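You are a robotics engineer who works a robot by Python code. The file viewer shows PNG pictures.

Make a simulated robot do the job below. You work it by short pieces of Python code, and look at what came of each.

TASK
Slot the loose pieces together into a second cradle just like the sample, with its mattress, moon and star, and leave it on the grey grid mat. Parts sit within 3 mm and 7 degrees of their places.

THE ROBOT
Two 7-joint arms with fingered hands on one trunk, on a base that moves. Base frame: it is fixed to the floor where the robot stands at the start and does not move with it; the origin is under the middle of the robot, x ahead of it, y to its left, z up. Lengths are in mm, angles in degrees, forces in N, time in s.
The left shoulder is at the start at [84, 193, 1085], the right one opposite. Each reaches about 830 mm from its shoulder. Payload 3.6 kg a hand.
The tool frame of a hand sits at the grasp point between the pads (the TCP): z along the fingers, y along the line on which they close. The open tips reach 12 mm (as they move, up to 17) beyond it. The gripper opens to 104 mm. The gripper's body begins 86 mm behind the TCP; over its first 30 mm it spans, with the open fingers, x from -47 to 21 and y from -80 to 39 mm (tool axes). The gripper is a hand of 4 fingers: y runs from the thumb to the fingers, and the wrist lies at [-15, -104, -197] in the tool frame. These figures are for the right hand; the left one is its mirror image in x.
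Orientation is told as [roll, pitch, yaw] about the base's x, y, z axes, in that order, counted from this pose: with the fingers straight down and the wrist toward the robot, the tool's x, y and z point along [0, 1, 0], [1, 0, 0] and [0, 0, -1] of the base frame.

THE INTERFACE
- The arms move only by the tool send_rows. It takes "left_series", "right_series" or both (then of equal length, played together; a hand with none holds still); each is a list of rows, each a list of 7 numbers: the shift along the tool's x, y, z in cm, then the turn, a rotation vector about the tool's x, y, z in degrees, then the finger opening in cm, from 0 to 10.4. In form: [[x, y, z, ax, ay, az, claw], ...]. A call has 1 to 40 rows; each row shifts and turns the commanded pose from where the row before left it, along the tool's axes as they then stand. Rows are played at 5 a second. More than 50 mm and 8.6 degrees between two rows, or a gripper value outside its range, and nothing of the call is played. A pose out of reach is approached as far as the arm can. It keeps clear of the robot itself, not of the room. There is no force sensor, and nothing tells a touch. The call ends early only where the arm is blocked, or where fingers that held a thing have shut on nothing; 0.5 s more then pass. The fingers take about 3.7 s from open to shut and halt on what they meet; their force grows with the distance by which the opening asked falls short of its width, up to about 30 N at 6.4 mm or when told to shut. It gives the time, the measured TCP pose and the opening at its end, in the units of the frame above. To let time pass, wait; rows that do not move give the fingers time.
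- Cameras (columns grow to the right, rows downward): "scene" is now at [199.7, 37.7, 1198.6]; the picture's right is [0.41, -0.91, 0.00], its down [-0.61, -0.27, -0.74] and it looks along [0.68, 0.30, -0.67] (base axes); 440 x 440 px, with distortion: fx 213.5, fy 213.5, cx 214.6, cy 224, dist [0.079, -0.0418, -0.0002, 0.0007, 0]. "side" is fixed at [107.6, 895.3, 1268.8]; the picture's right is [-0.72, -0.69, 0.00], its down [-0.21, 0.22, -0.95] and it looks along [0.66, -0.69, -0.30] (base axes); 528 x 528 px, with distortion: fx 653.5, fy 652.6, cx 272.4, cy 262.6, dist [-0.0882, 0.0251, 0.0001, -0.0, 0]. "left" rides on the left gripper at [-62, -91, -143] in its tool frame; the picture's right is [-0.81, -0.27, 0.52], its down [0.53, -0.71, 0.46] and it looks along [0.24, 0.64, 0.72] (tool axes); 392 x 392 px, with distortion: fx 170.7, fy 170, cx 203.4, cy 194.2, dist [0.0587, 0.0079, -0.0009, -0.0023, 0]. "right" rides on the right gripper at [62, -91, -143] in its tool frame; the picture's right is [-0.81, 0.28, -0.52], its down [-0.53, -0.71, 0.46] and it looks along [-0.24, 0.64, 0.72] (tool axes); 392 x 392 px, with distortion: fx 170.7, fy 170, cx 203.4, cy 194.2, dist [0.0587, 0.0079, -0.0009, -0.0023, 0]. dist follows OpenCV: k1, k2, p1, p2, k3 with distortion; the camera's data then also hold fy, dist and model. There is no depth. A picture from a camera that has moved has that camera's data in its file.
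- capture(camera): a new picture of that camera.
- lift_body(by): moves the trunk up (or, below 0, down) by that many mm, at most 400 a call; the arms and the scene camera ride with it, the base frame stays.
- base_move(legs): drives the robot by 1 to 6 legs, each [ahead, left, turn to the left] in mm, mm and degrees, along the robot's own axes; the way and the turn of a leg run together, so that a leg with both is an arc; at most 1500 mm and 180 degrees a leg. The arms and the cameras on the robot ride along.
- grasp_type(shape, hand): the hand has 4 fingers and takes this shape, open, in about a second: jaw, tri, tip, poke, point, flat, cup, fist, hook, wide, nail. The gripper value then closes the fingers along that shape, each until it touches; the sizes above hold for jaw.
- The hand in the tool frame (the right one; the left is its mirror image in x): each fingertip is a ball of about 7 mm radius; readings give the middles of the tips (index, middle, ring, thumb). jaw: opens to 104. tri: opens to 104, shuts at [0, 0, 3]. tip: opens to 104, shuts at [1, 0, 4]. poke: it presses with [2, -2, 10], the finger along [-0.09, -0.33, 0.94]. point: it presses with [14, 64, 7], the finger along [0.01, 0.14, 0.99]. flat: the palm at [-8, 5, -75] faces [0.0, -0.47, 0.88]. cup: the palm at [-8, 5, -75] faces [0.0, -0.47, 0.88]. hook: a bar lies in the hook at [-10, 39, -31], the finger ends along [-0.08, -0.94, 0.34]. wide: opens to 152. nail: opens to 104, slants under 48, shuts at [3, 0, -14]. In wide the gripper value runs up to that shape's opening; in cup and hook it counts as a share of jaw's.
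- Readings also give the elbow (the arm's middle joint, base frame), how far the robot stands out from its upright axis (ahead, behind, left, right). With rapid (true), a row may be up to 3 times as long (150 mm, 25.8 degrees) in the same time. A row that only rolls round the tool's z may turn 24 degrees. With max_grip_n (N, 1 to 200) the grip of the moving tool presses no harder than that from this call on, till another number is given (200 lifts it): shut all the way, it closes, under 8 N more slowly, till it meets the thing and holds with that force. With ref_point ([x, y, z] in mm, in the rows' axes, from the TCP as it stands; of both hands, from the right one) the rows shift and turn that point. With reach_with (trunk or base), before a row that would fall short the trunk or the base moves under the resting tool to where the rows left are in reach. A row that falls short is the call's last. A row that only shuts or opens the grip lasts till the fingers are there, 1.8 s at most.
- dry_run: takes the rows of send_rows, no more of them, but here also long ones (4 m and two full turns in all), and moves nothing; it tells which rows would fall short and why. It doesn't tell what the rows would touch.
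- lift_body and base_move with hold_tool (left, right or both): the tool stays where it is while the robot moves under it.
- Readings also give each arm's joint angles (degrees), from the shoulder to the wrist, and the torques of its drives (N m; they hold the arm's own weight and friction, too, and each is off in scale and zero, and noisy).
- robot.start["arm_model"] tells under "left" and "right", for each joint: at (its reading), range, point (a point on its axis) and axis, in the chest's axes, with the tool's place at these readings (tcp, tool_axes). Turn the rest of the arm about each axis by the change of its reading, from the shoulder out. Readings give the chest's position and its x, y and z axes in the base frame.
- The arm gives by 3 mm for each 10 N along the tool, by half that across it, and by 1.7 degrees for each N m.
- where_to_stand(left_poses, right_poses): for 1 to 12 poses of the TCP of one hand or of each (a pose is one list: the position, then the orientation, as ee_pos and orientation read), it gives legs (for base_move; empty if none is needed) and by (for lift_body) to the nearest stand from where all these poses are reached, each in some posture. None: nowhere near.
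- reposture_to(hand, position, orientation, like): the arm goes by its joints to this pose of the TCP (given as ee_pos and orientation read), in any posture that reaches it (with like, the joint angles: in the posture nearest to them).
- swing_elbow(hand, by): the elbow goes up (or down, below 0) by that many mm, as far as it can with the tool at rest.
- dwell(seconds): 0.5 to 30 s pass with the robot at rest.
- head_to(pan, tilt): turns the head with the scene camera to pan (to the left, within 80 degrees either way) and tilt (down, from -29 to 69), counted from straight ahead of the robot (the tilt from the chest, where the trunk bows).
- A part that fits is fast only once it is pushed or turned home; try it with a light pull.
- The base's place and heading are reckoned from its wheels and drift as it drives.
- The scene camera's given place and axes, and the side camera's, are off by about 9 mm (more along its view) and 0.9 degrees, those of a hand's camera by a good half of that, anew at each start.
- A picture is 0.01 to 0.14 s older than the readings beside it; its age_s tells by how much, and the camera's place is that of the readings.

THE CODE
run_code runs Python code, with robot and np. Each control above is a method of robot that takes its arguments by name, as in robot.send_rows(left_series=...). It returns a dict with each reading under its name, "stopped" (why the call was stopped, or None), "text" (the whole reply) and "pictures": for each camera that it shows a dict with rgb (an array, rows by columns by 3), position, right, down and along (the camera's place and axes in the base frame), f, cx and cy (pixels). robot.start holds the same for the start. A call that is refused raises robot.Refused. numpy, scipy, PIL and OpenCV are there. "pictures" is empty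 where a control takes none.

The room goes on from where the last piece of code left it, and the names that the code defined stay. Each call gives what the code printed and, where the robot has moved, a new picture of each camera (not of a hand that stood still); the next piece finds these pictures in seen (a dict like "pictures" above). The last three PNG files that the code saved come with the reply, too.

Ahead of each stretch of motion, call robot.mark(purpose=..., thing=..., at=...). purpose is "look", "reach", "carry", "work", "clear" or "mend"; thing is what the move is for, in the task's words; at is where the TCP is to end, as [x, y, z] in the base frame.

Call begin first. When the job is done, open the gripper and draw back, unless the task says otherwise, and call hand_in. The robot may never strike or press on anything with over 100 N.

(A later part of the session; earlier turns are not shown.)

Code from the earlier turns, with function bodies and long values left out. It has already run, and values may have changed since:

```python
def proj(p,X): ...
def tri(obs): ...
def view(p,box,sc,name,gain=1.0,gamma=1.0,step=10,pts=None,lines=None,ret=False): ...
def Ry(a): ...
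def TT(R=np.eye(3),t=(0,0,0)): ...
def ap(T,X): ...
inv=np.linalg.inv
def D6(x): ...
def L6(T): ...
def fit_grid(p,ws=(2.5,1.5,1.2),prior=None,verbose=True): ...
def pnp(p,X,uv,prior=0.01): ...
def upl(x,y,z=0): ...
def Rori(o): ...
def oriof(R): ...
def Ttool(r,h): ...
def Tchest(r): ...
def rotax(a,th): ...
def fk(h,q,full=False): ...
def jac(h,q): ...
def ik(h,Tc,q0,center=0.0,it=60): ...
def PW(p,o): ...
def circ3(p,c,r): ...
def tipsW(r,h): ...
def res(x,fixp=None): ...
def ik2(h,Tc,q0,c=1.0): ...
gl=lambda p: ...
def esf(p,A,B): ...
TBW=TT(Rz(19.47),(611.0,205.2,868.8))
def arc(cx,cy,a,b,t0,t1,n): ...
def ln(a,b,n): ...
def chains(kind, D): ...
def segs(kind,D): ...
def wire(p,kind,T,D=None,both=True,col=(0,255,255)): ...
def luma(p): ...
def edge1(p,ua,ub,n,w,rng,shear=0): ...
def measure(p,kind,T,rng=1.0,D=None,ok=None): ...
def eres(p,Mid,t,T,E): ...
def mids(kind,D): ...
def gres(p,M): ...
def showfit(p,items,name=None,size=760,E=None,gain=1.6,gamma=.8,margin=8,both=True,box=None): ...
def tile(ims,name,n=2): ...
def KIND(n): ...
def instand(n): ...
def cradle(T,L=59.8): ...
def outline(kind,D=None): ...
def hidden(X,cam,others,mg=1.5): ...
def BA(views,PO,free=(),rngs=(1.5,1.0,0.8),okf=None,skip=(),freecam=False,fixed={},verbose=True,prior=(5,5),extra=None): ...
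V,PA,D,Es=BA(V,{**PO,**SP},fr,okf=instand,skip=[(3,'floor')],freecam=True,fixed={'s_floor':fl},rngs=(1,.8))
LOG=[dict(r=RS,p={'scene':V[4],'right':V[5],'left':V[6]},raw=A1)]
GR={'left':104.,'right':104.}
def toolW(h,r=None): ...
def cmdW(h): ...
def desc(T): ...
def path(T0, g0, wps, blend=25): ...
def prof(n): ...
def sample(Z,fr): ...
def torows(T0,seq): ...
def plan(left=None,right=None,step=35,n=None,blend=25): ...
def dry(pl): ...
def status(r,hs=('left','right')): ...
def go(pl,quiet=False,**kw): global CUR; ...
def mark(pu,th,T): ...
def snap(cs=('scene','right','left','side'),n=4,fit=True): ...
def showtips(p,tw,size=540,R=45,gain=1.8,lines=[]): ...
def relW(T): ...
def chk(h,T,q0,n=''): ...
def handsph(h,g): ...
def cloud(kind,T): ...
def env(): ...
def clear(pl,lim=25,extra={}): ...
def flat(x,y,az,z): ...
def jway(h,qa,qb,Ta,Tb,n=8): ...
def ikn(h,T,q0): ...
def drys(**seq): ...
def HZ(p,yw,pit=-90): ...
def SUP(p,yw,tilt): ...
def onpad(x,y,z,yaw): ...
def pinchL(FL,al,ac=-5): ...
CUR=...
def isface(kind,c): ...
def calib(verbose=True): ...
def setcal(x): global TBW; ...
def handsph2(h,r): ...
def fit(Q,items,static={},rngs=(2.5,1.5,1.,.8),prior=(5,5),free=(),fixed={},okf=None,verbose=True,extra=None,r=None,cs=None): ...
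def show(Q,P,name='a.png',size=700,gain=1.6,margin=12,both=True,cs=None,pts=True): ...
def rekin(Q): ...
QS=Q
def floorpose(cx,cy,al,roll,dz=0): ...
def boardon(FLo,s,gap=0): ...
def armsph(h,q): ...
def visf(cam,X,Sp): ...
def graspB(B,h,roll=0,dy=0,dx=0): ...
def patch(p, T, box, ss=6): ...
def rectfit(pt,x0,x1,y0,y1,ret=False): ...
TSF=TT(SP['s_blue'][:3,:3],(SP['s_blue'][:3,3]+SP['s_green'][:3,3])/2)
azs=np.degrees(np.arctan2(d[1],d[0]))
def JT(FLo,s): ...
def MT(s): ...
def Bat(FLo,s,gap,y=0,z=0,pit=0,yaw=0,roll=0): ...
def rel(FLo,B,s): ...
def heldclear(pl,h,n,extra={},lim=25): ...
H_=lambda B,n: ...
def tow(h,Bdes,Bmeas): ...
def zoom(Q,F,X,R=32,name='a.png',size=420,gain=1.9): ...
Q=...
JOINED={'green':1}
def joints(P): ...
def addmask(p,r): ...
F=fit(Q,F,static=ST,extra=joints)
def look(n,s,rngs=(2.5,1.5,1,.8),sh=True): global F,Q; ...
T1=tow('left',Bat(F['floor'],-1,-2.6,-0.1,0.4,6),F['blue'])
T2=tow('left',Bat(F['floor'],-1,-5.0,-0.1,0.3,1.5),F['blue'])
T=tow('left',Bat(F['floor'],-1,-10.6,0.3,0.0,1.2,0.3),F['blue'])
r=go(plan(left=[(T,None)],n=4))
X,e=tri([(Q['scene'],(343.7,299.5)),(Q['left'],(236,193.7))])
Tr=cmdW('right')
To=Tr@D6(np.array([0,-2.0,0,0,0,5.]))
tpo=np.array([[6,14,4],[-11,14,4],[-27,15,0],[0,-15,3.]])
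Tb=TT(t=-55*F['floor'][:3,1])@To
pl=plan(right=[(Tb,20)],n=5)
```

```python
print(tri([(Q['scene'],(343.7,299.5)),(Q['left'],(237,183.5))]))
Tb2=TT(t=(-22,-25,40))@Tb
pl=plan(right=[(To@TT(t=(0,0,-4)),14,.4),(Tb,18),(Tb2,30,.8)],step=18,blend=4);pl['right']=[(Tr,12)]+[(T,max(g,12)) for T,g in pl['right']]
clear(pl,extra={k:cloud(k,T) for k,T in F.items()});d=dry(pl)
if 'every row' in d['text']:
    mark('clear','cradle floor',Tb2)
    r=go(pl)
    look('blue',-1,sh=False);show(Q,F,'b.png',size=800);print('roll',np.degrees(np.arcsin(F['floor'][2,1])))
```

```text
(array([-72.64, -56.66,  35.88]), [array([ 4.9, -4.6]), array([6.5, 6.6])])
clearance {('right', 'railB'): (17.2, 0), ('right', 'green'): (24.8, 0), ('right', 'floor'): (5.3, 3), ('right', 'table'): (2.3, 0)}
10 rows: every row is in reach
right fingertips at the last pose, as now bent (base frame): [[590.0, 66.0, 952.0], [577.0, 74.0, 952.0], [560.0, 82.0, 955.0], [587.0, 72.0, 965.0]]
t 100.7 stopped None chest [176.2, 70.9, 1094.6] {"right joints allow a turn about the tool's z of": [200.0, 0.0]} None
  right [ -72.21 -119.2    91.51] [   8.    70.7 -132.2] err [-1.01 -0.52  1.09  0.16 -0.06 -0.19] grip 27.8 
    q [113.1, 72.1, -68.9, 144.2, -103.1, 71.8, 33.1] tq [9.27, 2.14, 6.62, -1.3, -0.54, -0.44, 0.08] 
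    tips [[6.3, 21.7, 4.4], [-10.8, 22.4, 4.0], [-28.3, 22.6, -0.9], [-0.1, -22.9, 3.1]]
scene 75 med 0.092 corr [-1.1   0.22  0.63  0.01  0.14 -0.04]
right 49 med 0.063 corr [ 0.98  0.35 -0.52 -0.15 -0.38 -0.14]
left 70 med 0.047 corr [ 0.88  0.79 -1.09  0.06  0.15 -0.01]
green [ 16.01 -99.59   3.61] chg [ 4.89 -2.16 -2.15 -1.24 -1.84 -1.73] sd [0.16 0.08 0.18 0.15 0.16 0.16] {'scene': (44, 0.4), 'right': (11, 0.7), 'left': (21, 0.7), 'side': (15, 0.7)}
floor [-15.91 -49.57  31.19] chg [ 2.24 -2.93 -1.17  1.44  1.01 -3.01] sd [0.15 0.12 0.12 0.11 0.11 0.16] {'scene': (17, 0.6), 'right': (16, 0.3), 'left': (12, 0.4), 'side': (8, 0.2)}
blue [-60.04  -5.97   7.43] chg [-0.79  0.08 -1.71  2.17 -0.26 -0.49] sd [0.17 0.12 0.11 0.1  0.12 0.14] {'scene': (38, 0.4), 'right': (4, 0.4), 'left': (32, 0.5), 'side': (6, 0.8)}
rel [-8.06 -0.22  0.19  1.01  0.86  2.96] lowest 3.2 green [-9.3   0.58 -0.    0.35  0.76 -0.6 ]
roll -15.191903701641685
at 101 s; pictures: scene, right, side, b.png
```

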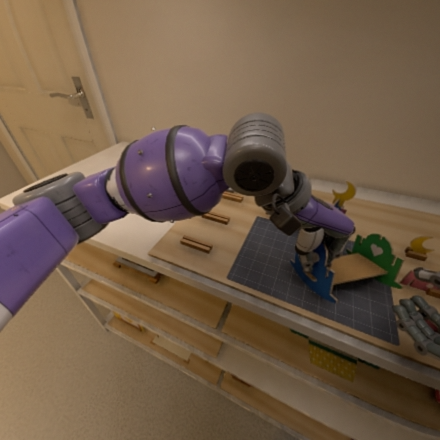

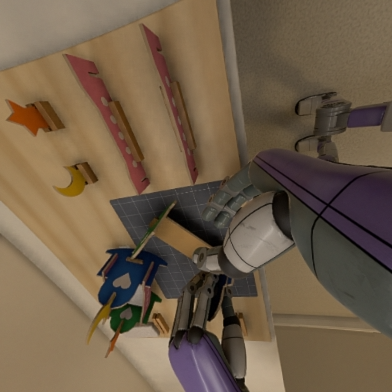

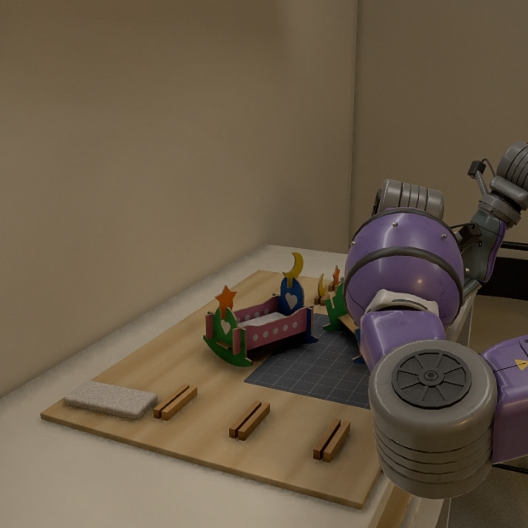

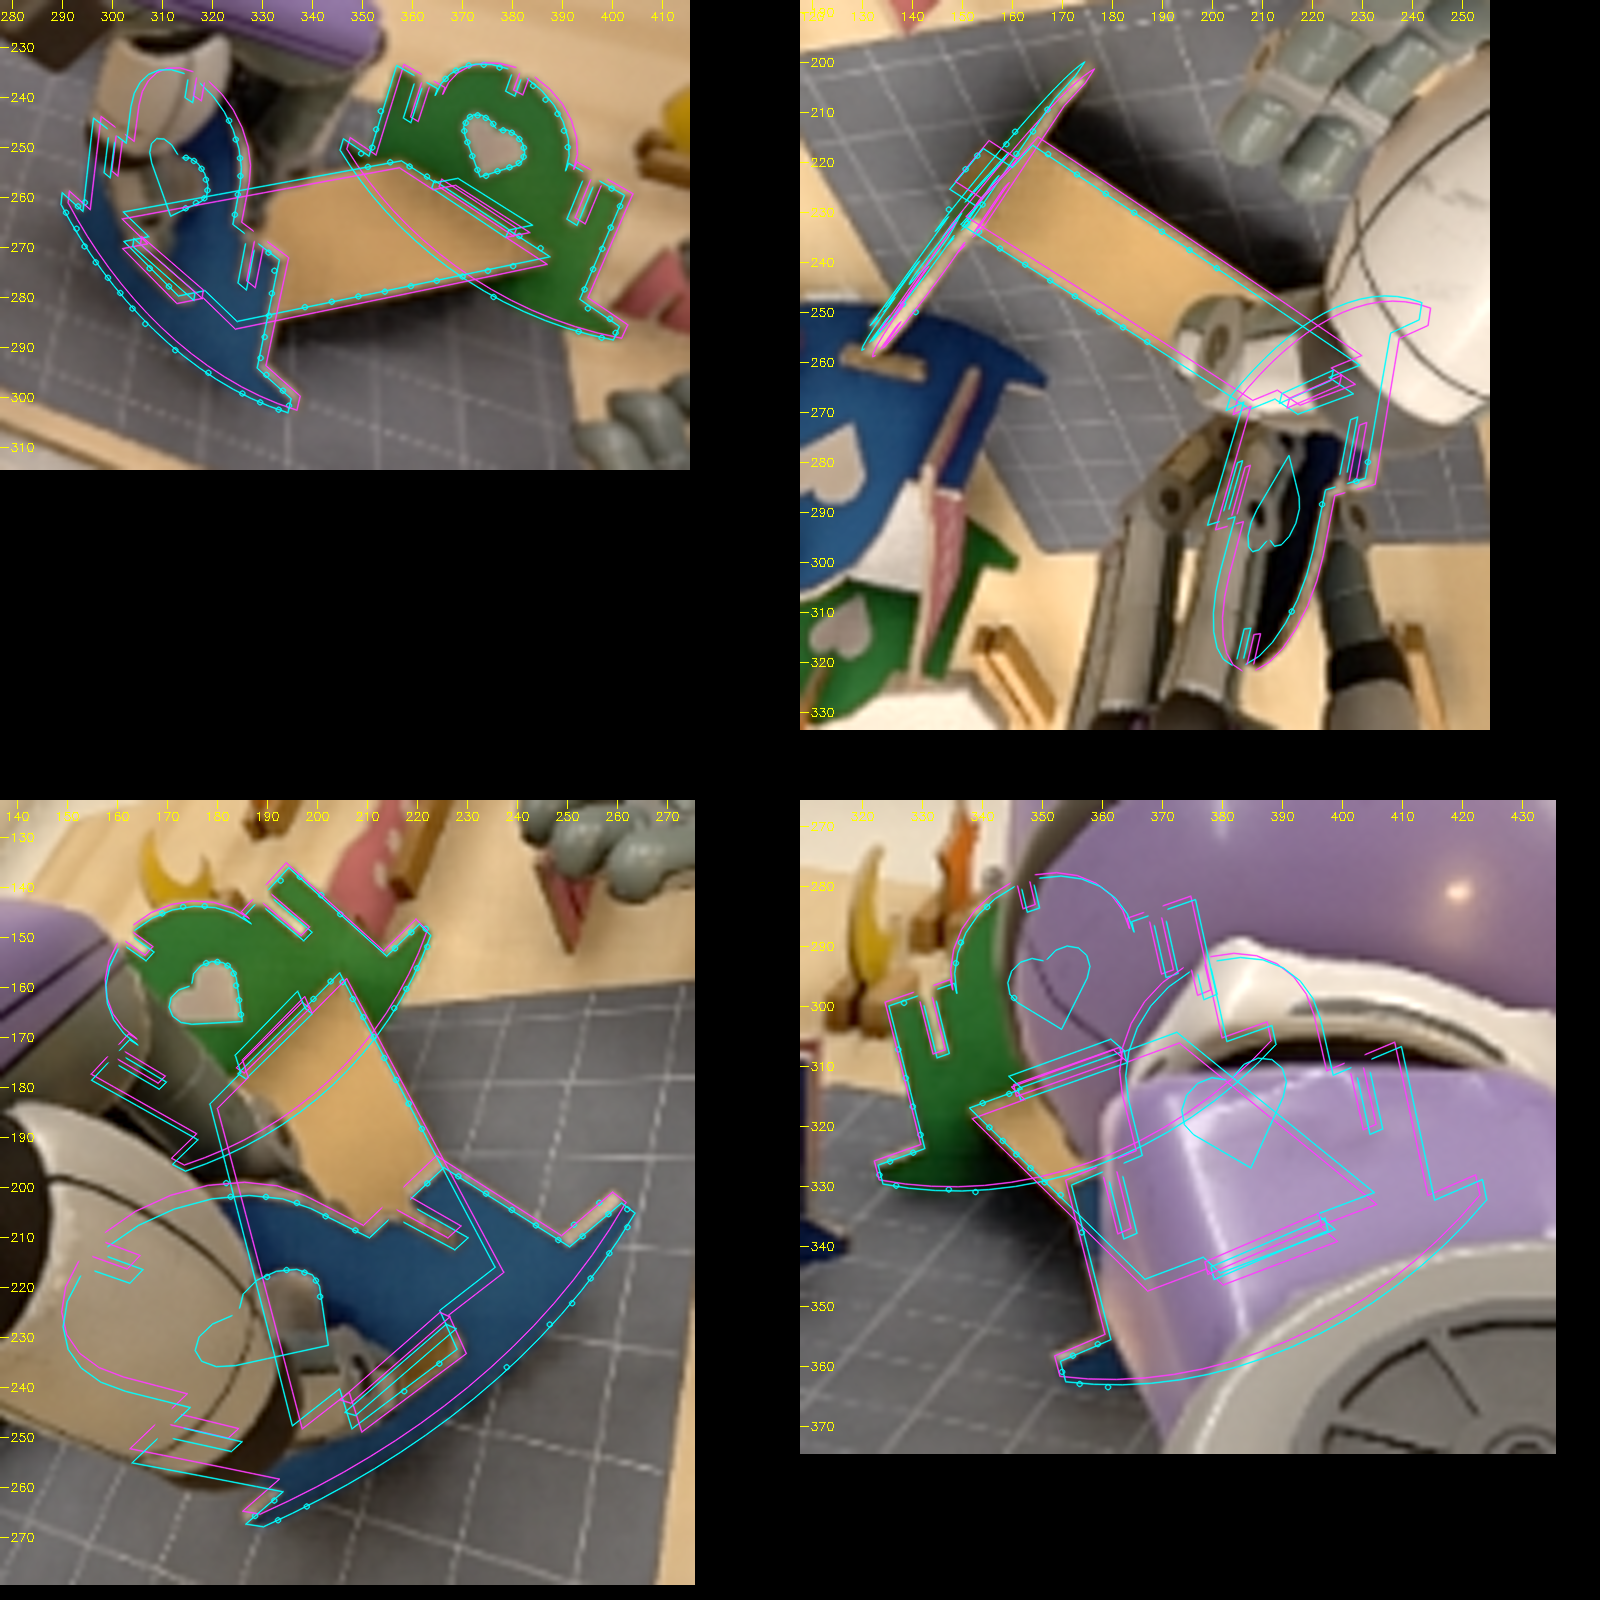

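```python
AL=-52.3;u=np.array([np.cos(np.radians(AL)),np.sin(np.radians(AL))]);cc=np.array([15.7,-99.8])-u*59.75
seq=[]
for rl,dz,gp in((14.5,2.6,-9.0),(11.5,2.0,-9.5),(8,1.6,-9.7),(4.7,1.2,-9.8),(2,0.9,-9.9),(0.5,0.6,-9.9),(0,0.4,-9.9)):
    Fd=floorpose(cc[0],cc[1],AL,rl);seq.append((tow('left',TT(t=(0,0,dz))@Bat(Fd,-1,gp,0,0,1.0),F['blue']),GR['left']))
pl={'left':seq};print(desc(seq[-1][0]));clear(pl);d=dry(pl)
if 'every row' in d['text']:
    mark('carry','blue end board',seq[-1][0]);r=go(pl)
    F['floor']=Fd;F['green']=Bat(Fd,1,-9.6)
    look('blue',-1,sh=False,rngs=(3,2,1.5,1,.8));show(Q,F,'b.png',size=800);print('roll',np.degrees(np.arcsin(F['floor'][2,1])))
```

```text
[-57.1   -7.48  48.25] [ 10.96  -4.02 -58.02]
clearance {}
7 rows: every row is in reach
left fingertips at the last pose, as now bent (base frame): [[561.0, 172.0, 910.0], [571.0, 185.0, 913.0], [579.0, 198.0, 919.0], [553.0, 184.0, 911.0]]
t 102.4 stopped None chest [176.3, 70.9, 1094.6] {"left joints allow a turn about the tool's z of": [200.0, -130.0]} None
  left [-58.18  -7.68  46.31] [ 11.   -3.9 -58. ] err [-1.36 -0.53  1.67  0.12  0.04  0.01] grip 0.0 
    q [107.2, 32.0, -68.6, 125.1, 56.7, -77.0, 26.9] tq [15.03, -0.84, 7.41, 2.1, -0.61, 0.46, 0.13] 
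    tips [[-5.4, 4.7, 3.6], [12.0, 3.9, 3.3], [28.1, 3.3, 0.6], [-0.5, -8.8, 2.8]]
scene 51 med 0.089 corr [-1.57  0.06  0.81 -0.    0.2  -0.06]
right 47 med 0.067 corr [ 1.17 -0.01 -0.27 -0.2  -0.44 -0.2 ]
left 72 med 0.045 corr [ 0.99  0.4  -1.35  0.08  0.23 -0.08]
green [ 15.32 -99.75  -0.37] chg [ 0.28 -0.37  0.32 -3.05 -0.52  0.12] sd [0.14 0.08 0.22 0.17 0.2  0.14] {'scene': (34, 0.6), 'right': (10, 0.8), 'left': (16, 0.3), 'side': (31, 0.8)}
floor [-20.72 -53.52  26.56] chg [ 0.87 -0.52 -0.09 -0.16  0.26  0.14] sd [0.18 0.1  0.14 0.14 0.12 0.12] {'scene': (12, 0.6), 'right': (18, 0.2), 'left': (14, 0.3), 'side': (9, 0.7)}
blue [-57.55  -6.35   0.33] chg [0.16 0.04 0.46 0.3  0.12 0.31] sd [0.17 0.15 0.13 0.13 0.11 0.15] {'scene': (8, 0.4), 'left': (29, 0.5), 'side': (11, 0.6)}
rel [-9.05 -0.05  0.18  0.25  1.33 -0.11] lowest 0.3 green [-9.37  0.15  0.03  0.05  2.79 -0.66]
roll -0.15782479148716014
at 102 s; pictures: scene, left, side, b.png
```

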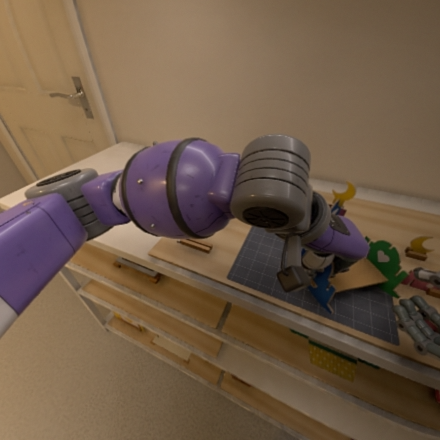

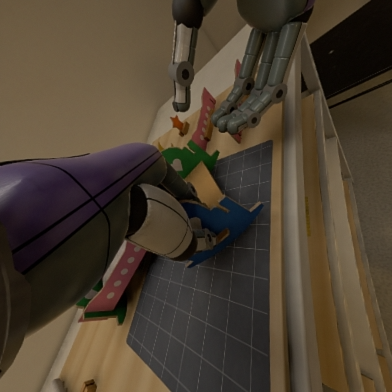

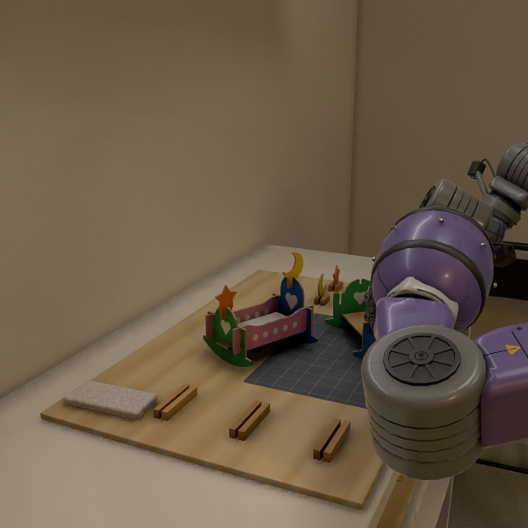

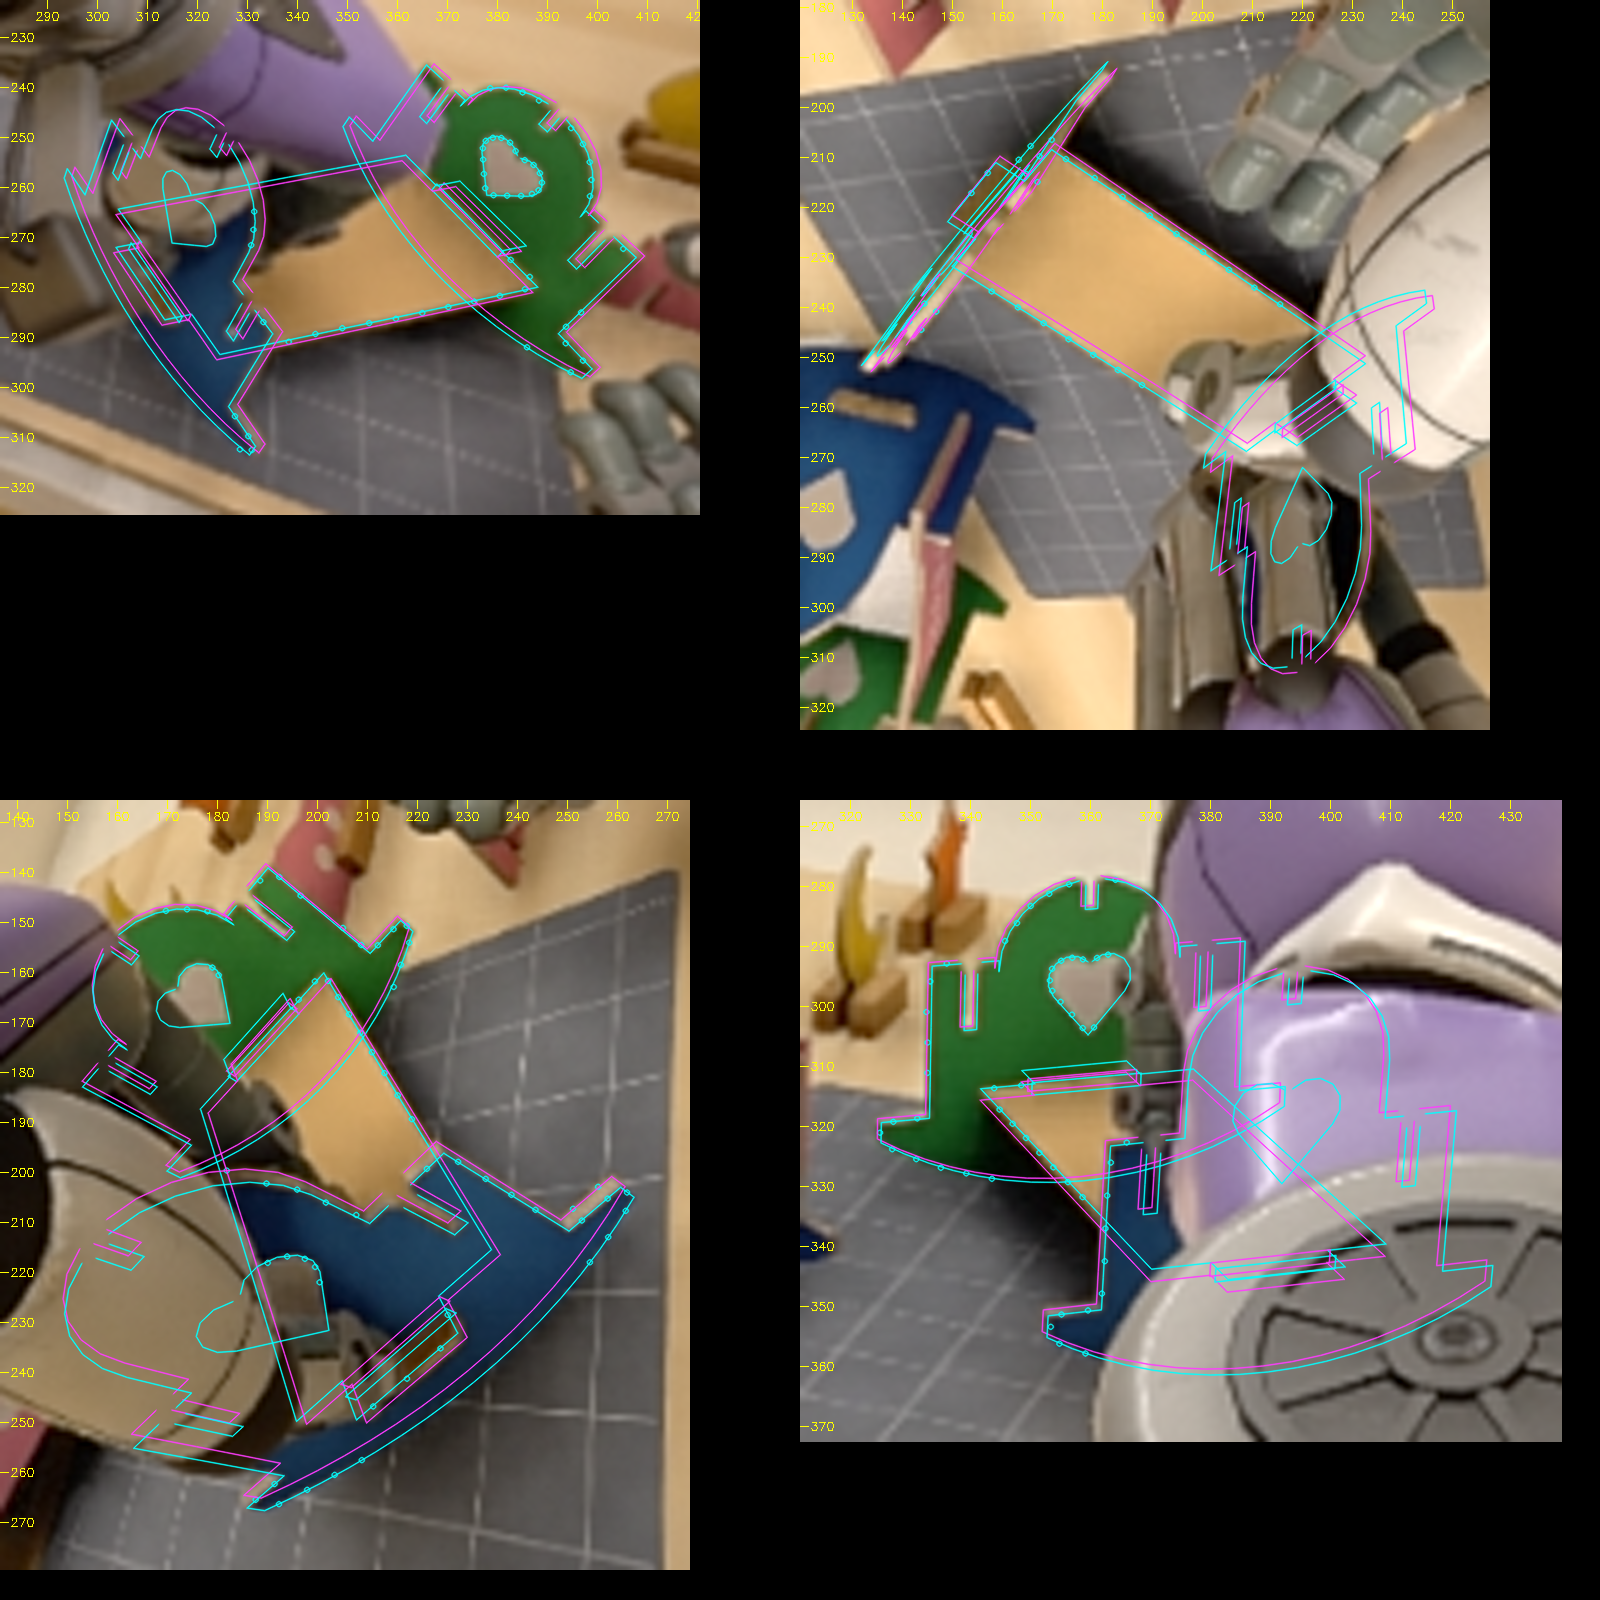

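```python
def boxwire(p,T,a,b,h):
    c=np.array([(a,b),(-a,b),(-a,-b),(a,-b),(a,b)]);return [proj(p,ap(T,np.c_[c,np.full(5,z)])) for z in(0,h)]+[proj(p,ap(T,[(x,y,0),(x,y,h)])) for x,y in c[:4]]
TMa=flat(224.5,253.5,5.2,-0.4);ma,mb,mh_=50,26,10
pv=[V[0],V[6],LOG[4]['p']['left'],LOG[6]['p']['left'],V[5],V[3]]
ims=[]
for p in pv:
    L=boxwire(p,TMa,ma,mb,mh_);U=np.vstack(L);lo=U.min(0)-6;hi=U.max(0)+6;s=int(560/max(hi-lo));o=np.zeros((560,560,3),np.uint8);im=view(p,(*lo,*hi),s,'',1.4,.9,lines=L,ret=True)[:560,:560];o[:im.shape[0],:im.shape[1]]=im;ims.append(o)
tile(ims,'a.png',3)
sm=flat(TSF[0,3],TSF[1,3],azs,27.8)
tile([view(p,b,s,'',1.5,.8,lines=boxwire(p,sm,ma,mb,mh_),ret=True) for p,b,s in((QS['right'],(85,60,185,160),8),(V[2],(200,110,280,190),10))],'b.png')
def poseB(T): B=TBW@T;return [float(v) for v in np.r_[B[:3,3],oriof(B)]]
for yw in(95,-85):
    T=PW((224,253.5,13),(0,0,yw));print(yw,robot.where_to_stand(left_poses=[poseB(T)])['text'])
    drys(left=[TT(t=(0,0,90))@cmdW('left'),PW((100,250,120),(0,0,yw)),T])
```

```text
95 legs: [[75.0, 0.0, 0.0], [0.0, 0.0, -30.0]]
by: -100.0
    left hand would fall short: row 3 (row 3: the arm is stretched; short by 79.0 mm and 0.0 degrees; no clear posture reaches the last pose from here; it does with the base 100.0 mm ahead and 0.0 to the left and the trunk moved by -150.0; with reach_with the robot looks for a place from which the rows are in reach)
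-85 legs: [[75.0, 225.0, 0.0], [0.0, 0.0, -60.0]]
by: 0.0
    left hand would fall short: row 3 (row 3: the arm is stretched; short by 116.0 mm and 0.0 degrees; no clear posture reaches the last pose from here; it does with the base 200.0 mm ahead and 0.0 to the left; with reach_with the robot looks for a place from which the rows are in reach)
at 102 s; pictures: scene, side, a.png, b.png
```

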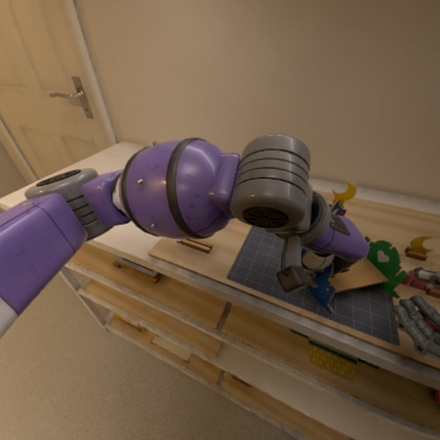

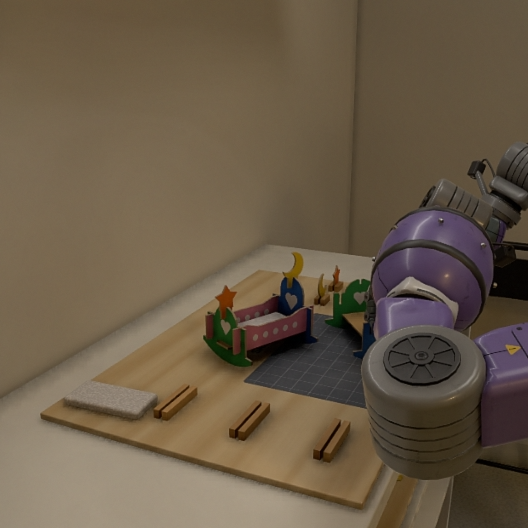

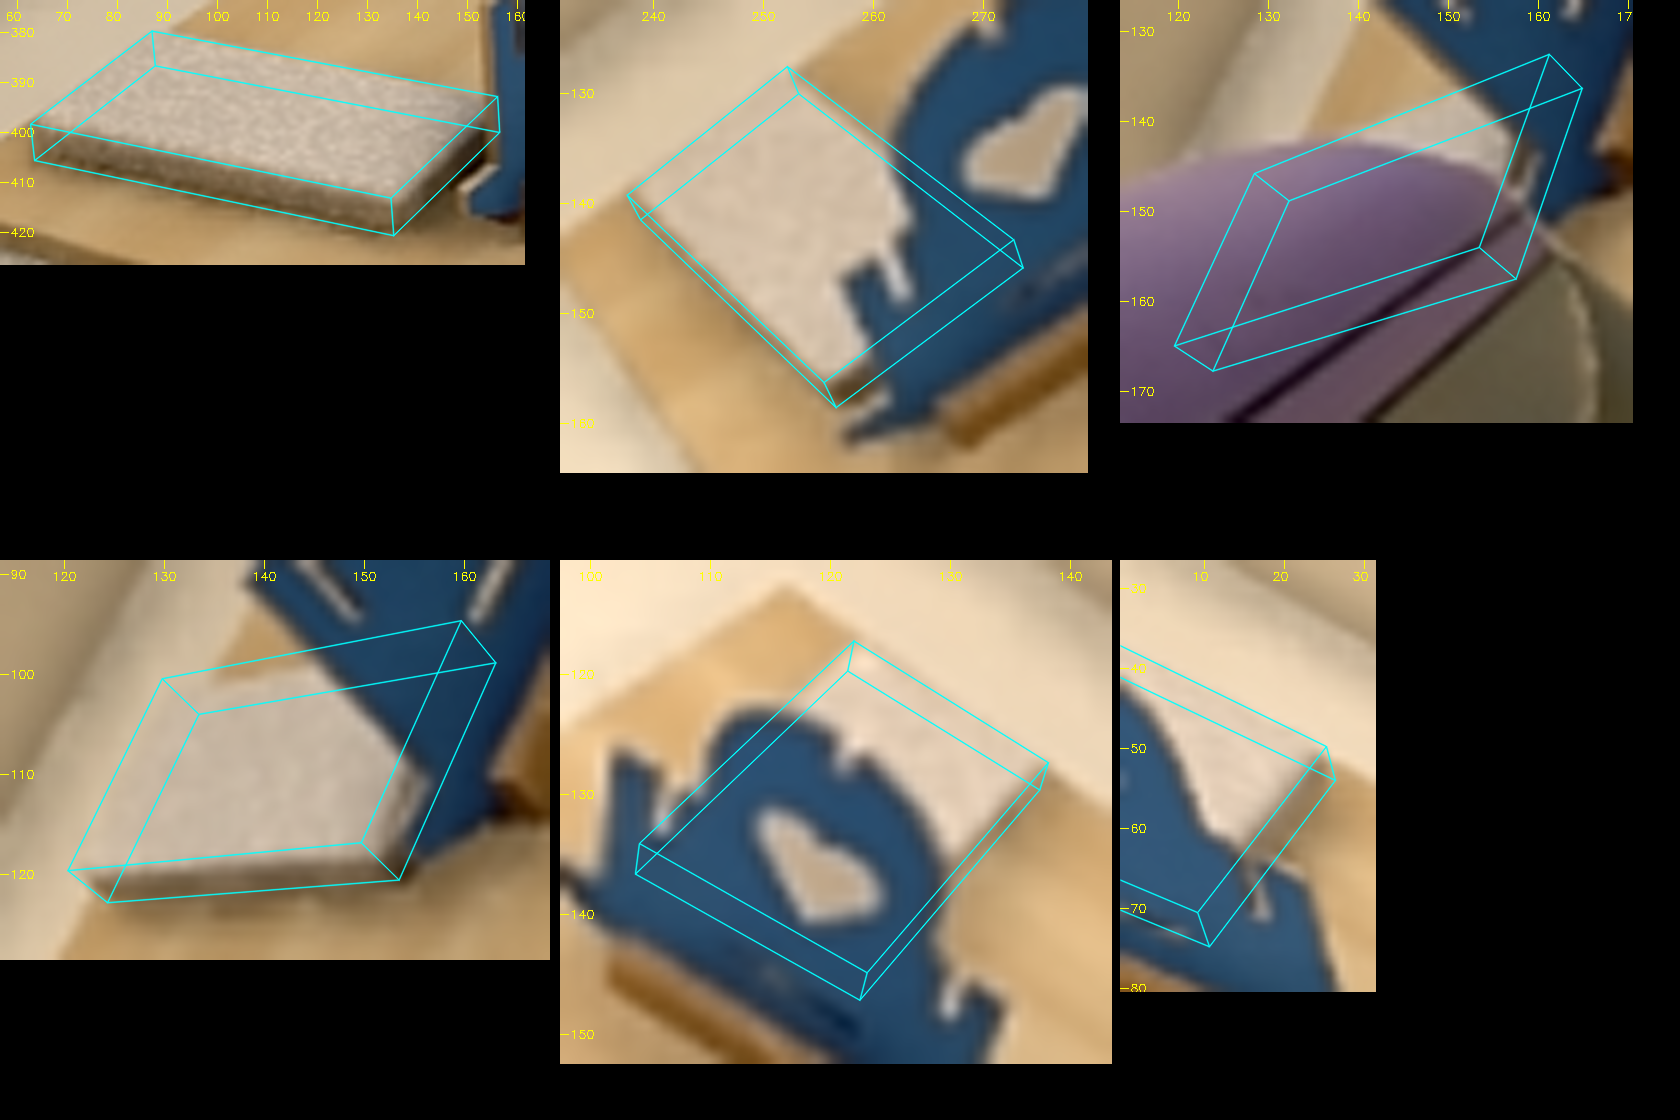

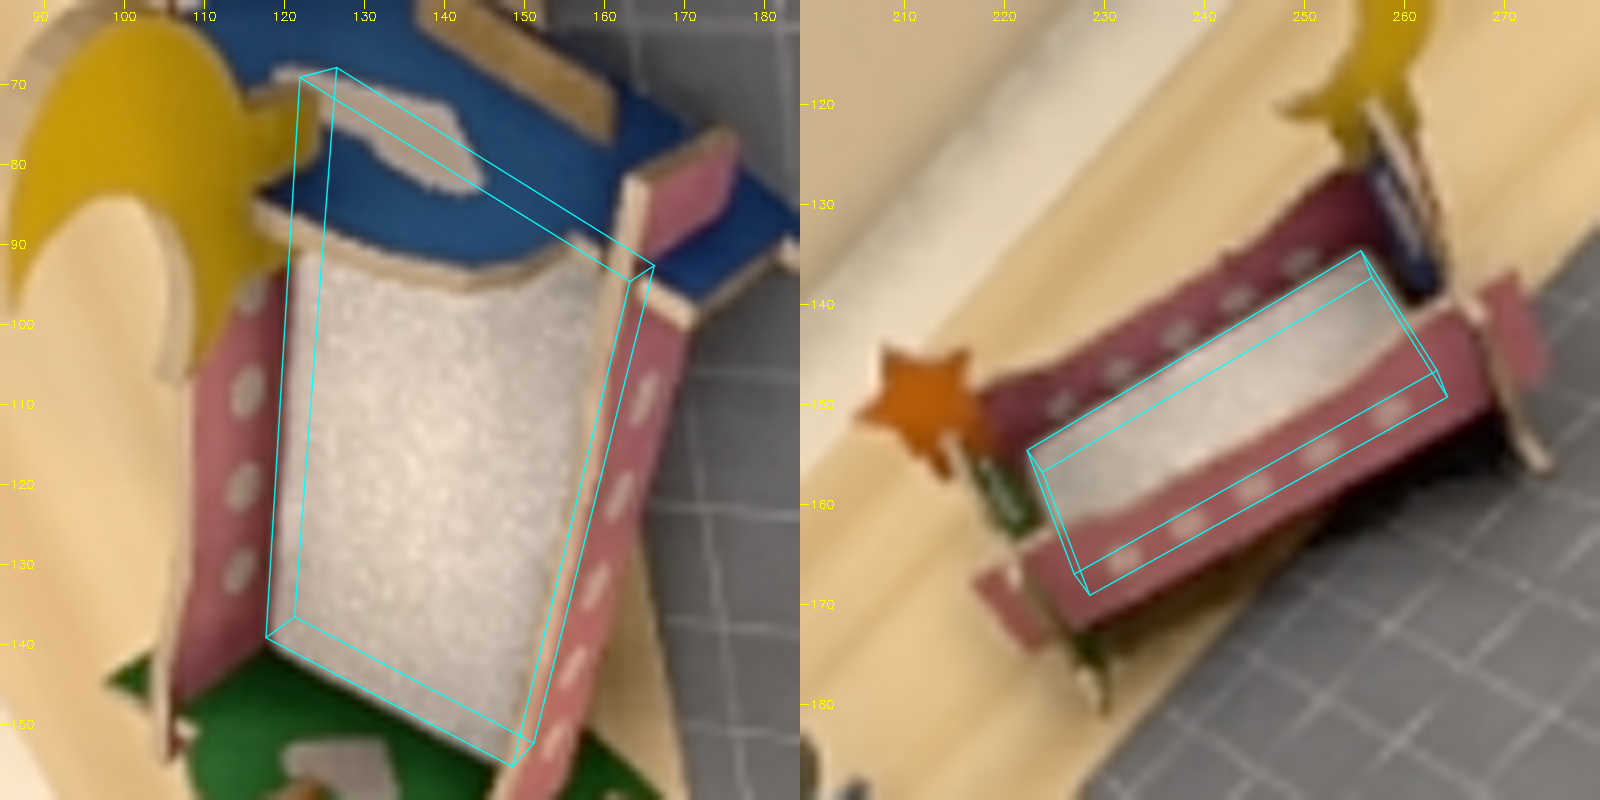

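```python
import inspect, time
Q=snap()
print(Q.keys())
```

```text
scene 52 med 0.1 corr [-1.17  0.23  0.58  0.02  0.14 -0.06]
right 46 med 0.074 corr [ 1.5  -0.39  0.19 -0.26 -0.53 -0.27]
left 72 med 0.045 corr [ 1.    0.4  -1.34  0.08  0.23 -0.08]
dict_keys(['scene', 'right', 'left', 'side'])
at 102 s; pictures: none, as the robot has not moved
```

```python
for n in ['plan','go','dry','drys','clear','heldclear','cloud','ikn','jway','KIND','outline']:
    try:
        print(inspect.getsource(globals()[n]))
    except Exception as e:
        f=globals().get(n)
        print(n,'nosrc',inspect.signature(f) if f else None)
tile([view(Q[k],(0,0,600,600),2,'',1.3,.85,step=0,ret=True) for k in ('scene','side')],'a.png')
tile([view(Q[k],(0,0,600,600),2,'',1.3,.85,step=0,ret=True) for k in ('left','right')],'b.png')
```

```text
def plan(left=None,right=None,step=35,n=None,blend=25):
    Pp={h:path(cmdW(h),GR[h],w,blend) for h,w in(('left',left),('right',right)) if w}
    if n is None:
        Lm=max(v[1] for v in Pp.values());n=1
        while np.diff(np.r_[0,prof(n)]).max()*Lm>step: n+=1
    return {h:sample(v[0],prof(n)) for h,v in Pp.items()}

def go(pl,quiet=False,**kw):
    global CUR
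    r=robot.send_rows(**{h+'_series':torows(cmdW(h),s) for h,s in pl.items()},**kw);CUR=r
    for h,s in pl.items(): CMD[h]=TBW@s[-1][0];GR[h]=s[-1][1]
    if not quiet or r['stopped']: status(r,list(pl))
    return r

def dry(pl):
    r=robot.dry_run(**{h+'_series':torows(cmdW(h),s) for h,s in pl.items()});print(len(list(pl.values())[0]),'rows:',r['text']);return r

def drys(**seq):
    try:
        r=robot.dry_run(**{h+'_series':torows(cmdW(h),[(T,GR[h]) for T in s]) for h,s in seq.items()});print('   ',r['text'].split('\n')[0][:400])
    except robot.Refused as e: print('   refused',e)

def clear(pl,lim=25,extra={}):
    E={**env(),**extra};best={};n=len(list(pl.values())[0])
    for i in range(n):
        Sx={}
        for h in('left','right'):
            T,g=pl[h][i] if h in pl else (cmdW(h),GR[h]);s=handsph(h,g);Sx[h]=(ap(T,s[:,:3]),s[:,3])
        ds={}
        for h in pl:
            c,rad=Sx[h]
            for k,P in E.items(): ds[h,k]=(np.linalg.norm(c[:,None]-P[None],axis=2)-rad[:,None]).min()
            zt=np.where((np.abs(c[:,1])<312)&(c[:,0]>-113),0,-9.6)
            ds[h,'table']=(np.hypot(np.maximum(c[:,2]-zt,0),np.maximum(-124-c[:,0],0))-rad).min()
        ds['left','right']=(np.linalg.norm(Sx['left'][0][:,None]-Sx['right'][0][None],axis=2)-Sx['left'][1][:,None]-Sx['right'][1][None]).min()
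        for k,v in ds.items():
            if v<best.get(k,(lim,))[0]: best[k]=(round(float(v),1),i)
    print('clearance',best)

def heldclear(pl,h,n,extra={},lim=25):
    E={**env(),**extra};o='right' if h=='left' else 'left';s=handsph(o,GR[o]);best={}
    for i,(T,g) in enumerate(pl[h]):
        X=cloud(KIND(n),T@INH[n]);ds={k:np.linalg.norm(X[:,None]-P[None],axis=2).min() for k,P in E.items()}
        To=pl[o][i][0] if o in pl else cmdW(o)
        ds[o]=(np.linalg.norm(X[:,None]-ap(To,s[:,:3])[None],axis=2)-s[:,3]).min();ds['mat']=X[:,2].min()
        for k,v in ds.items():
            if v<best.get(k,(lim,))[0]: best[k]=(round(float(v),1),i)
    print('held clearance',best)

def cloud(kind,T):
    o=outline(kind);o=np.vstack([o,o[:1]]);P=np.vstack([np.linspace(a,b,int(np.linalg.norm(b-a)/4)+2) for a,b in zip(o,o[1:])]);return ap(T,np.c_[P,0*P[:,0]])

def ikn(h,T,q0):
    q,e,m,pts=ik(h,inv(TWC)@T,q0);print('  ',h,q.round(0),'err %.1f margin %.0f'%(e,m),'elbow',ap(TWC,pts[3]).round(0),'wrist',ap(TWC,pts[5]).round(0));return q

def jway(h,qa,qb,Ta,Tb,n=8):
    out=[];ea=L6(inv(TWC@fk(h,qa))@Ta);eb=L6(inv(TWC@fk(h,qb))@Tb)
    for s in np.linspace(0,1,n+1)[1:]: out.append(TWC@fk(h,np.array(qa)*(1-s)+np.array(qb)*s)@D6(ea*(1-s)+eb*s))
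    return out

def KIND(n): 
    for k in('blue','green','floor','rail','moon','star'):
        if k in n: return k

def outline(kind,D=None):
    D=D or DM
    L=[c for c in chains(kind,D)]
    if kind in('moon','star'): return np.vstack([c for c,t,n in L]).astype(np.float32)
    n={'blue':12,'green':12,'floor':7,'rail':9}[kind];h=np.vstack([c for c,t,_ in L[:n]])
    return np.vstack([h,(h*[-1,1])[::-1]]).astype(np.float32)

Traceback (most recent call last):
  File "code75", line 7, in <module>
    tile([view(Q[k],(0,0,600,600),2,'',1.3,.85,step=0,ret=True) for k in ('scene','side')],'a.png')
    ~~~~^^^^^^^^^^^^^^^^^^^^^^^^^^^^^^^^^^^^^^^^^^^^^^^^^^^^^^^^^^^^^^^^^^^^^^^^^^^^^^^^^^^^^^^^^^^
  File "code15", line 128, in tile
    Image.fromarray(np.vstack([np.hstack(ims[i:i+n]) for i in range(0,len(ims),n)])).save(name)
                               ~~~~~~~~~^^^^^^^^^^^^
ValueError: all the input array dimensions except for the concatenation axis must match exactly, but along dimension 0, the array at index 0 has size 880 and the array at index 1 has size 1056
at 102 s; pictures: none, as the robot has not moved
```

```python
view(Q['scene'],(0,0,600,600),2.4,'a.png',1.2,.85,step=0)
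view(Q['side'],(0,0,600,600),2,'b.png',1.2,.85,step=0)
tile([view(Q[k],(0,0,600,600),2,'',1.3,.85,step=0,ret=True) for k in ('left','right')],'c.png')
```

```text
at 102 s; pictures: a.png, b.png, c.png
```

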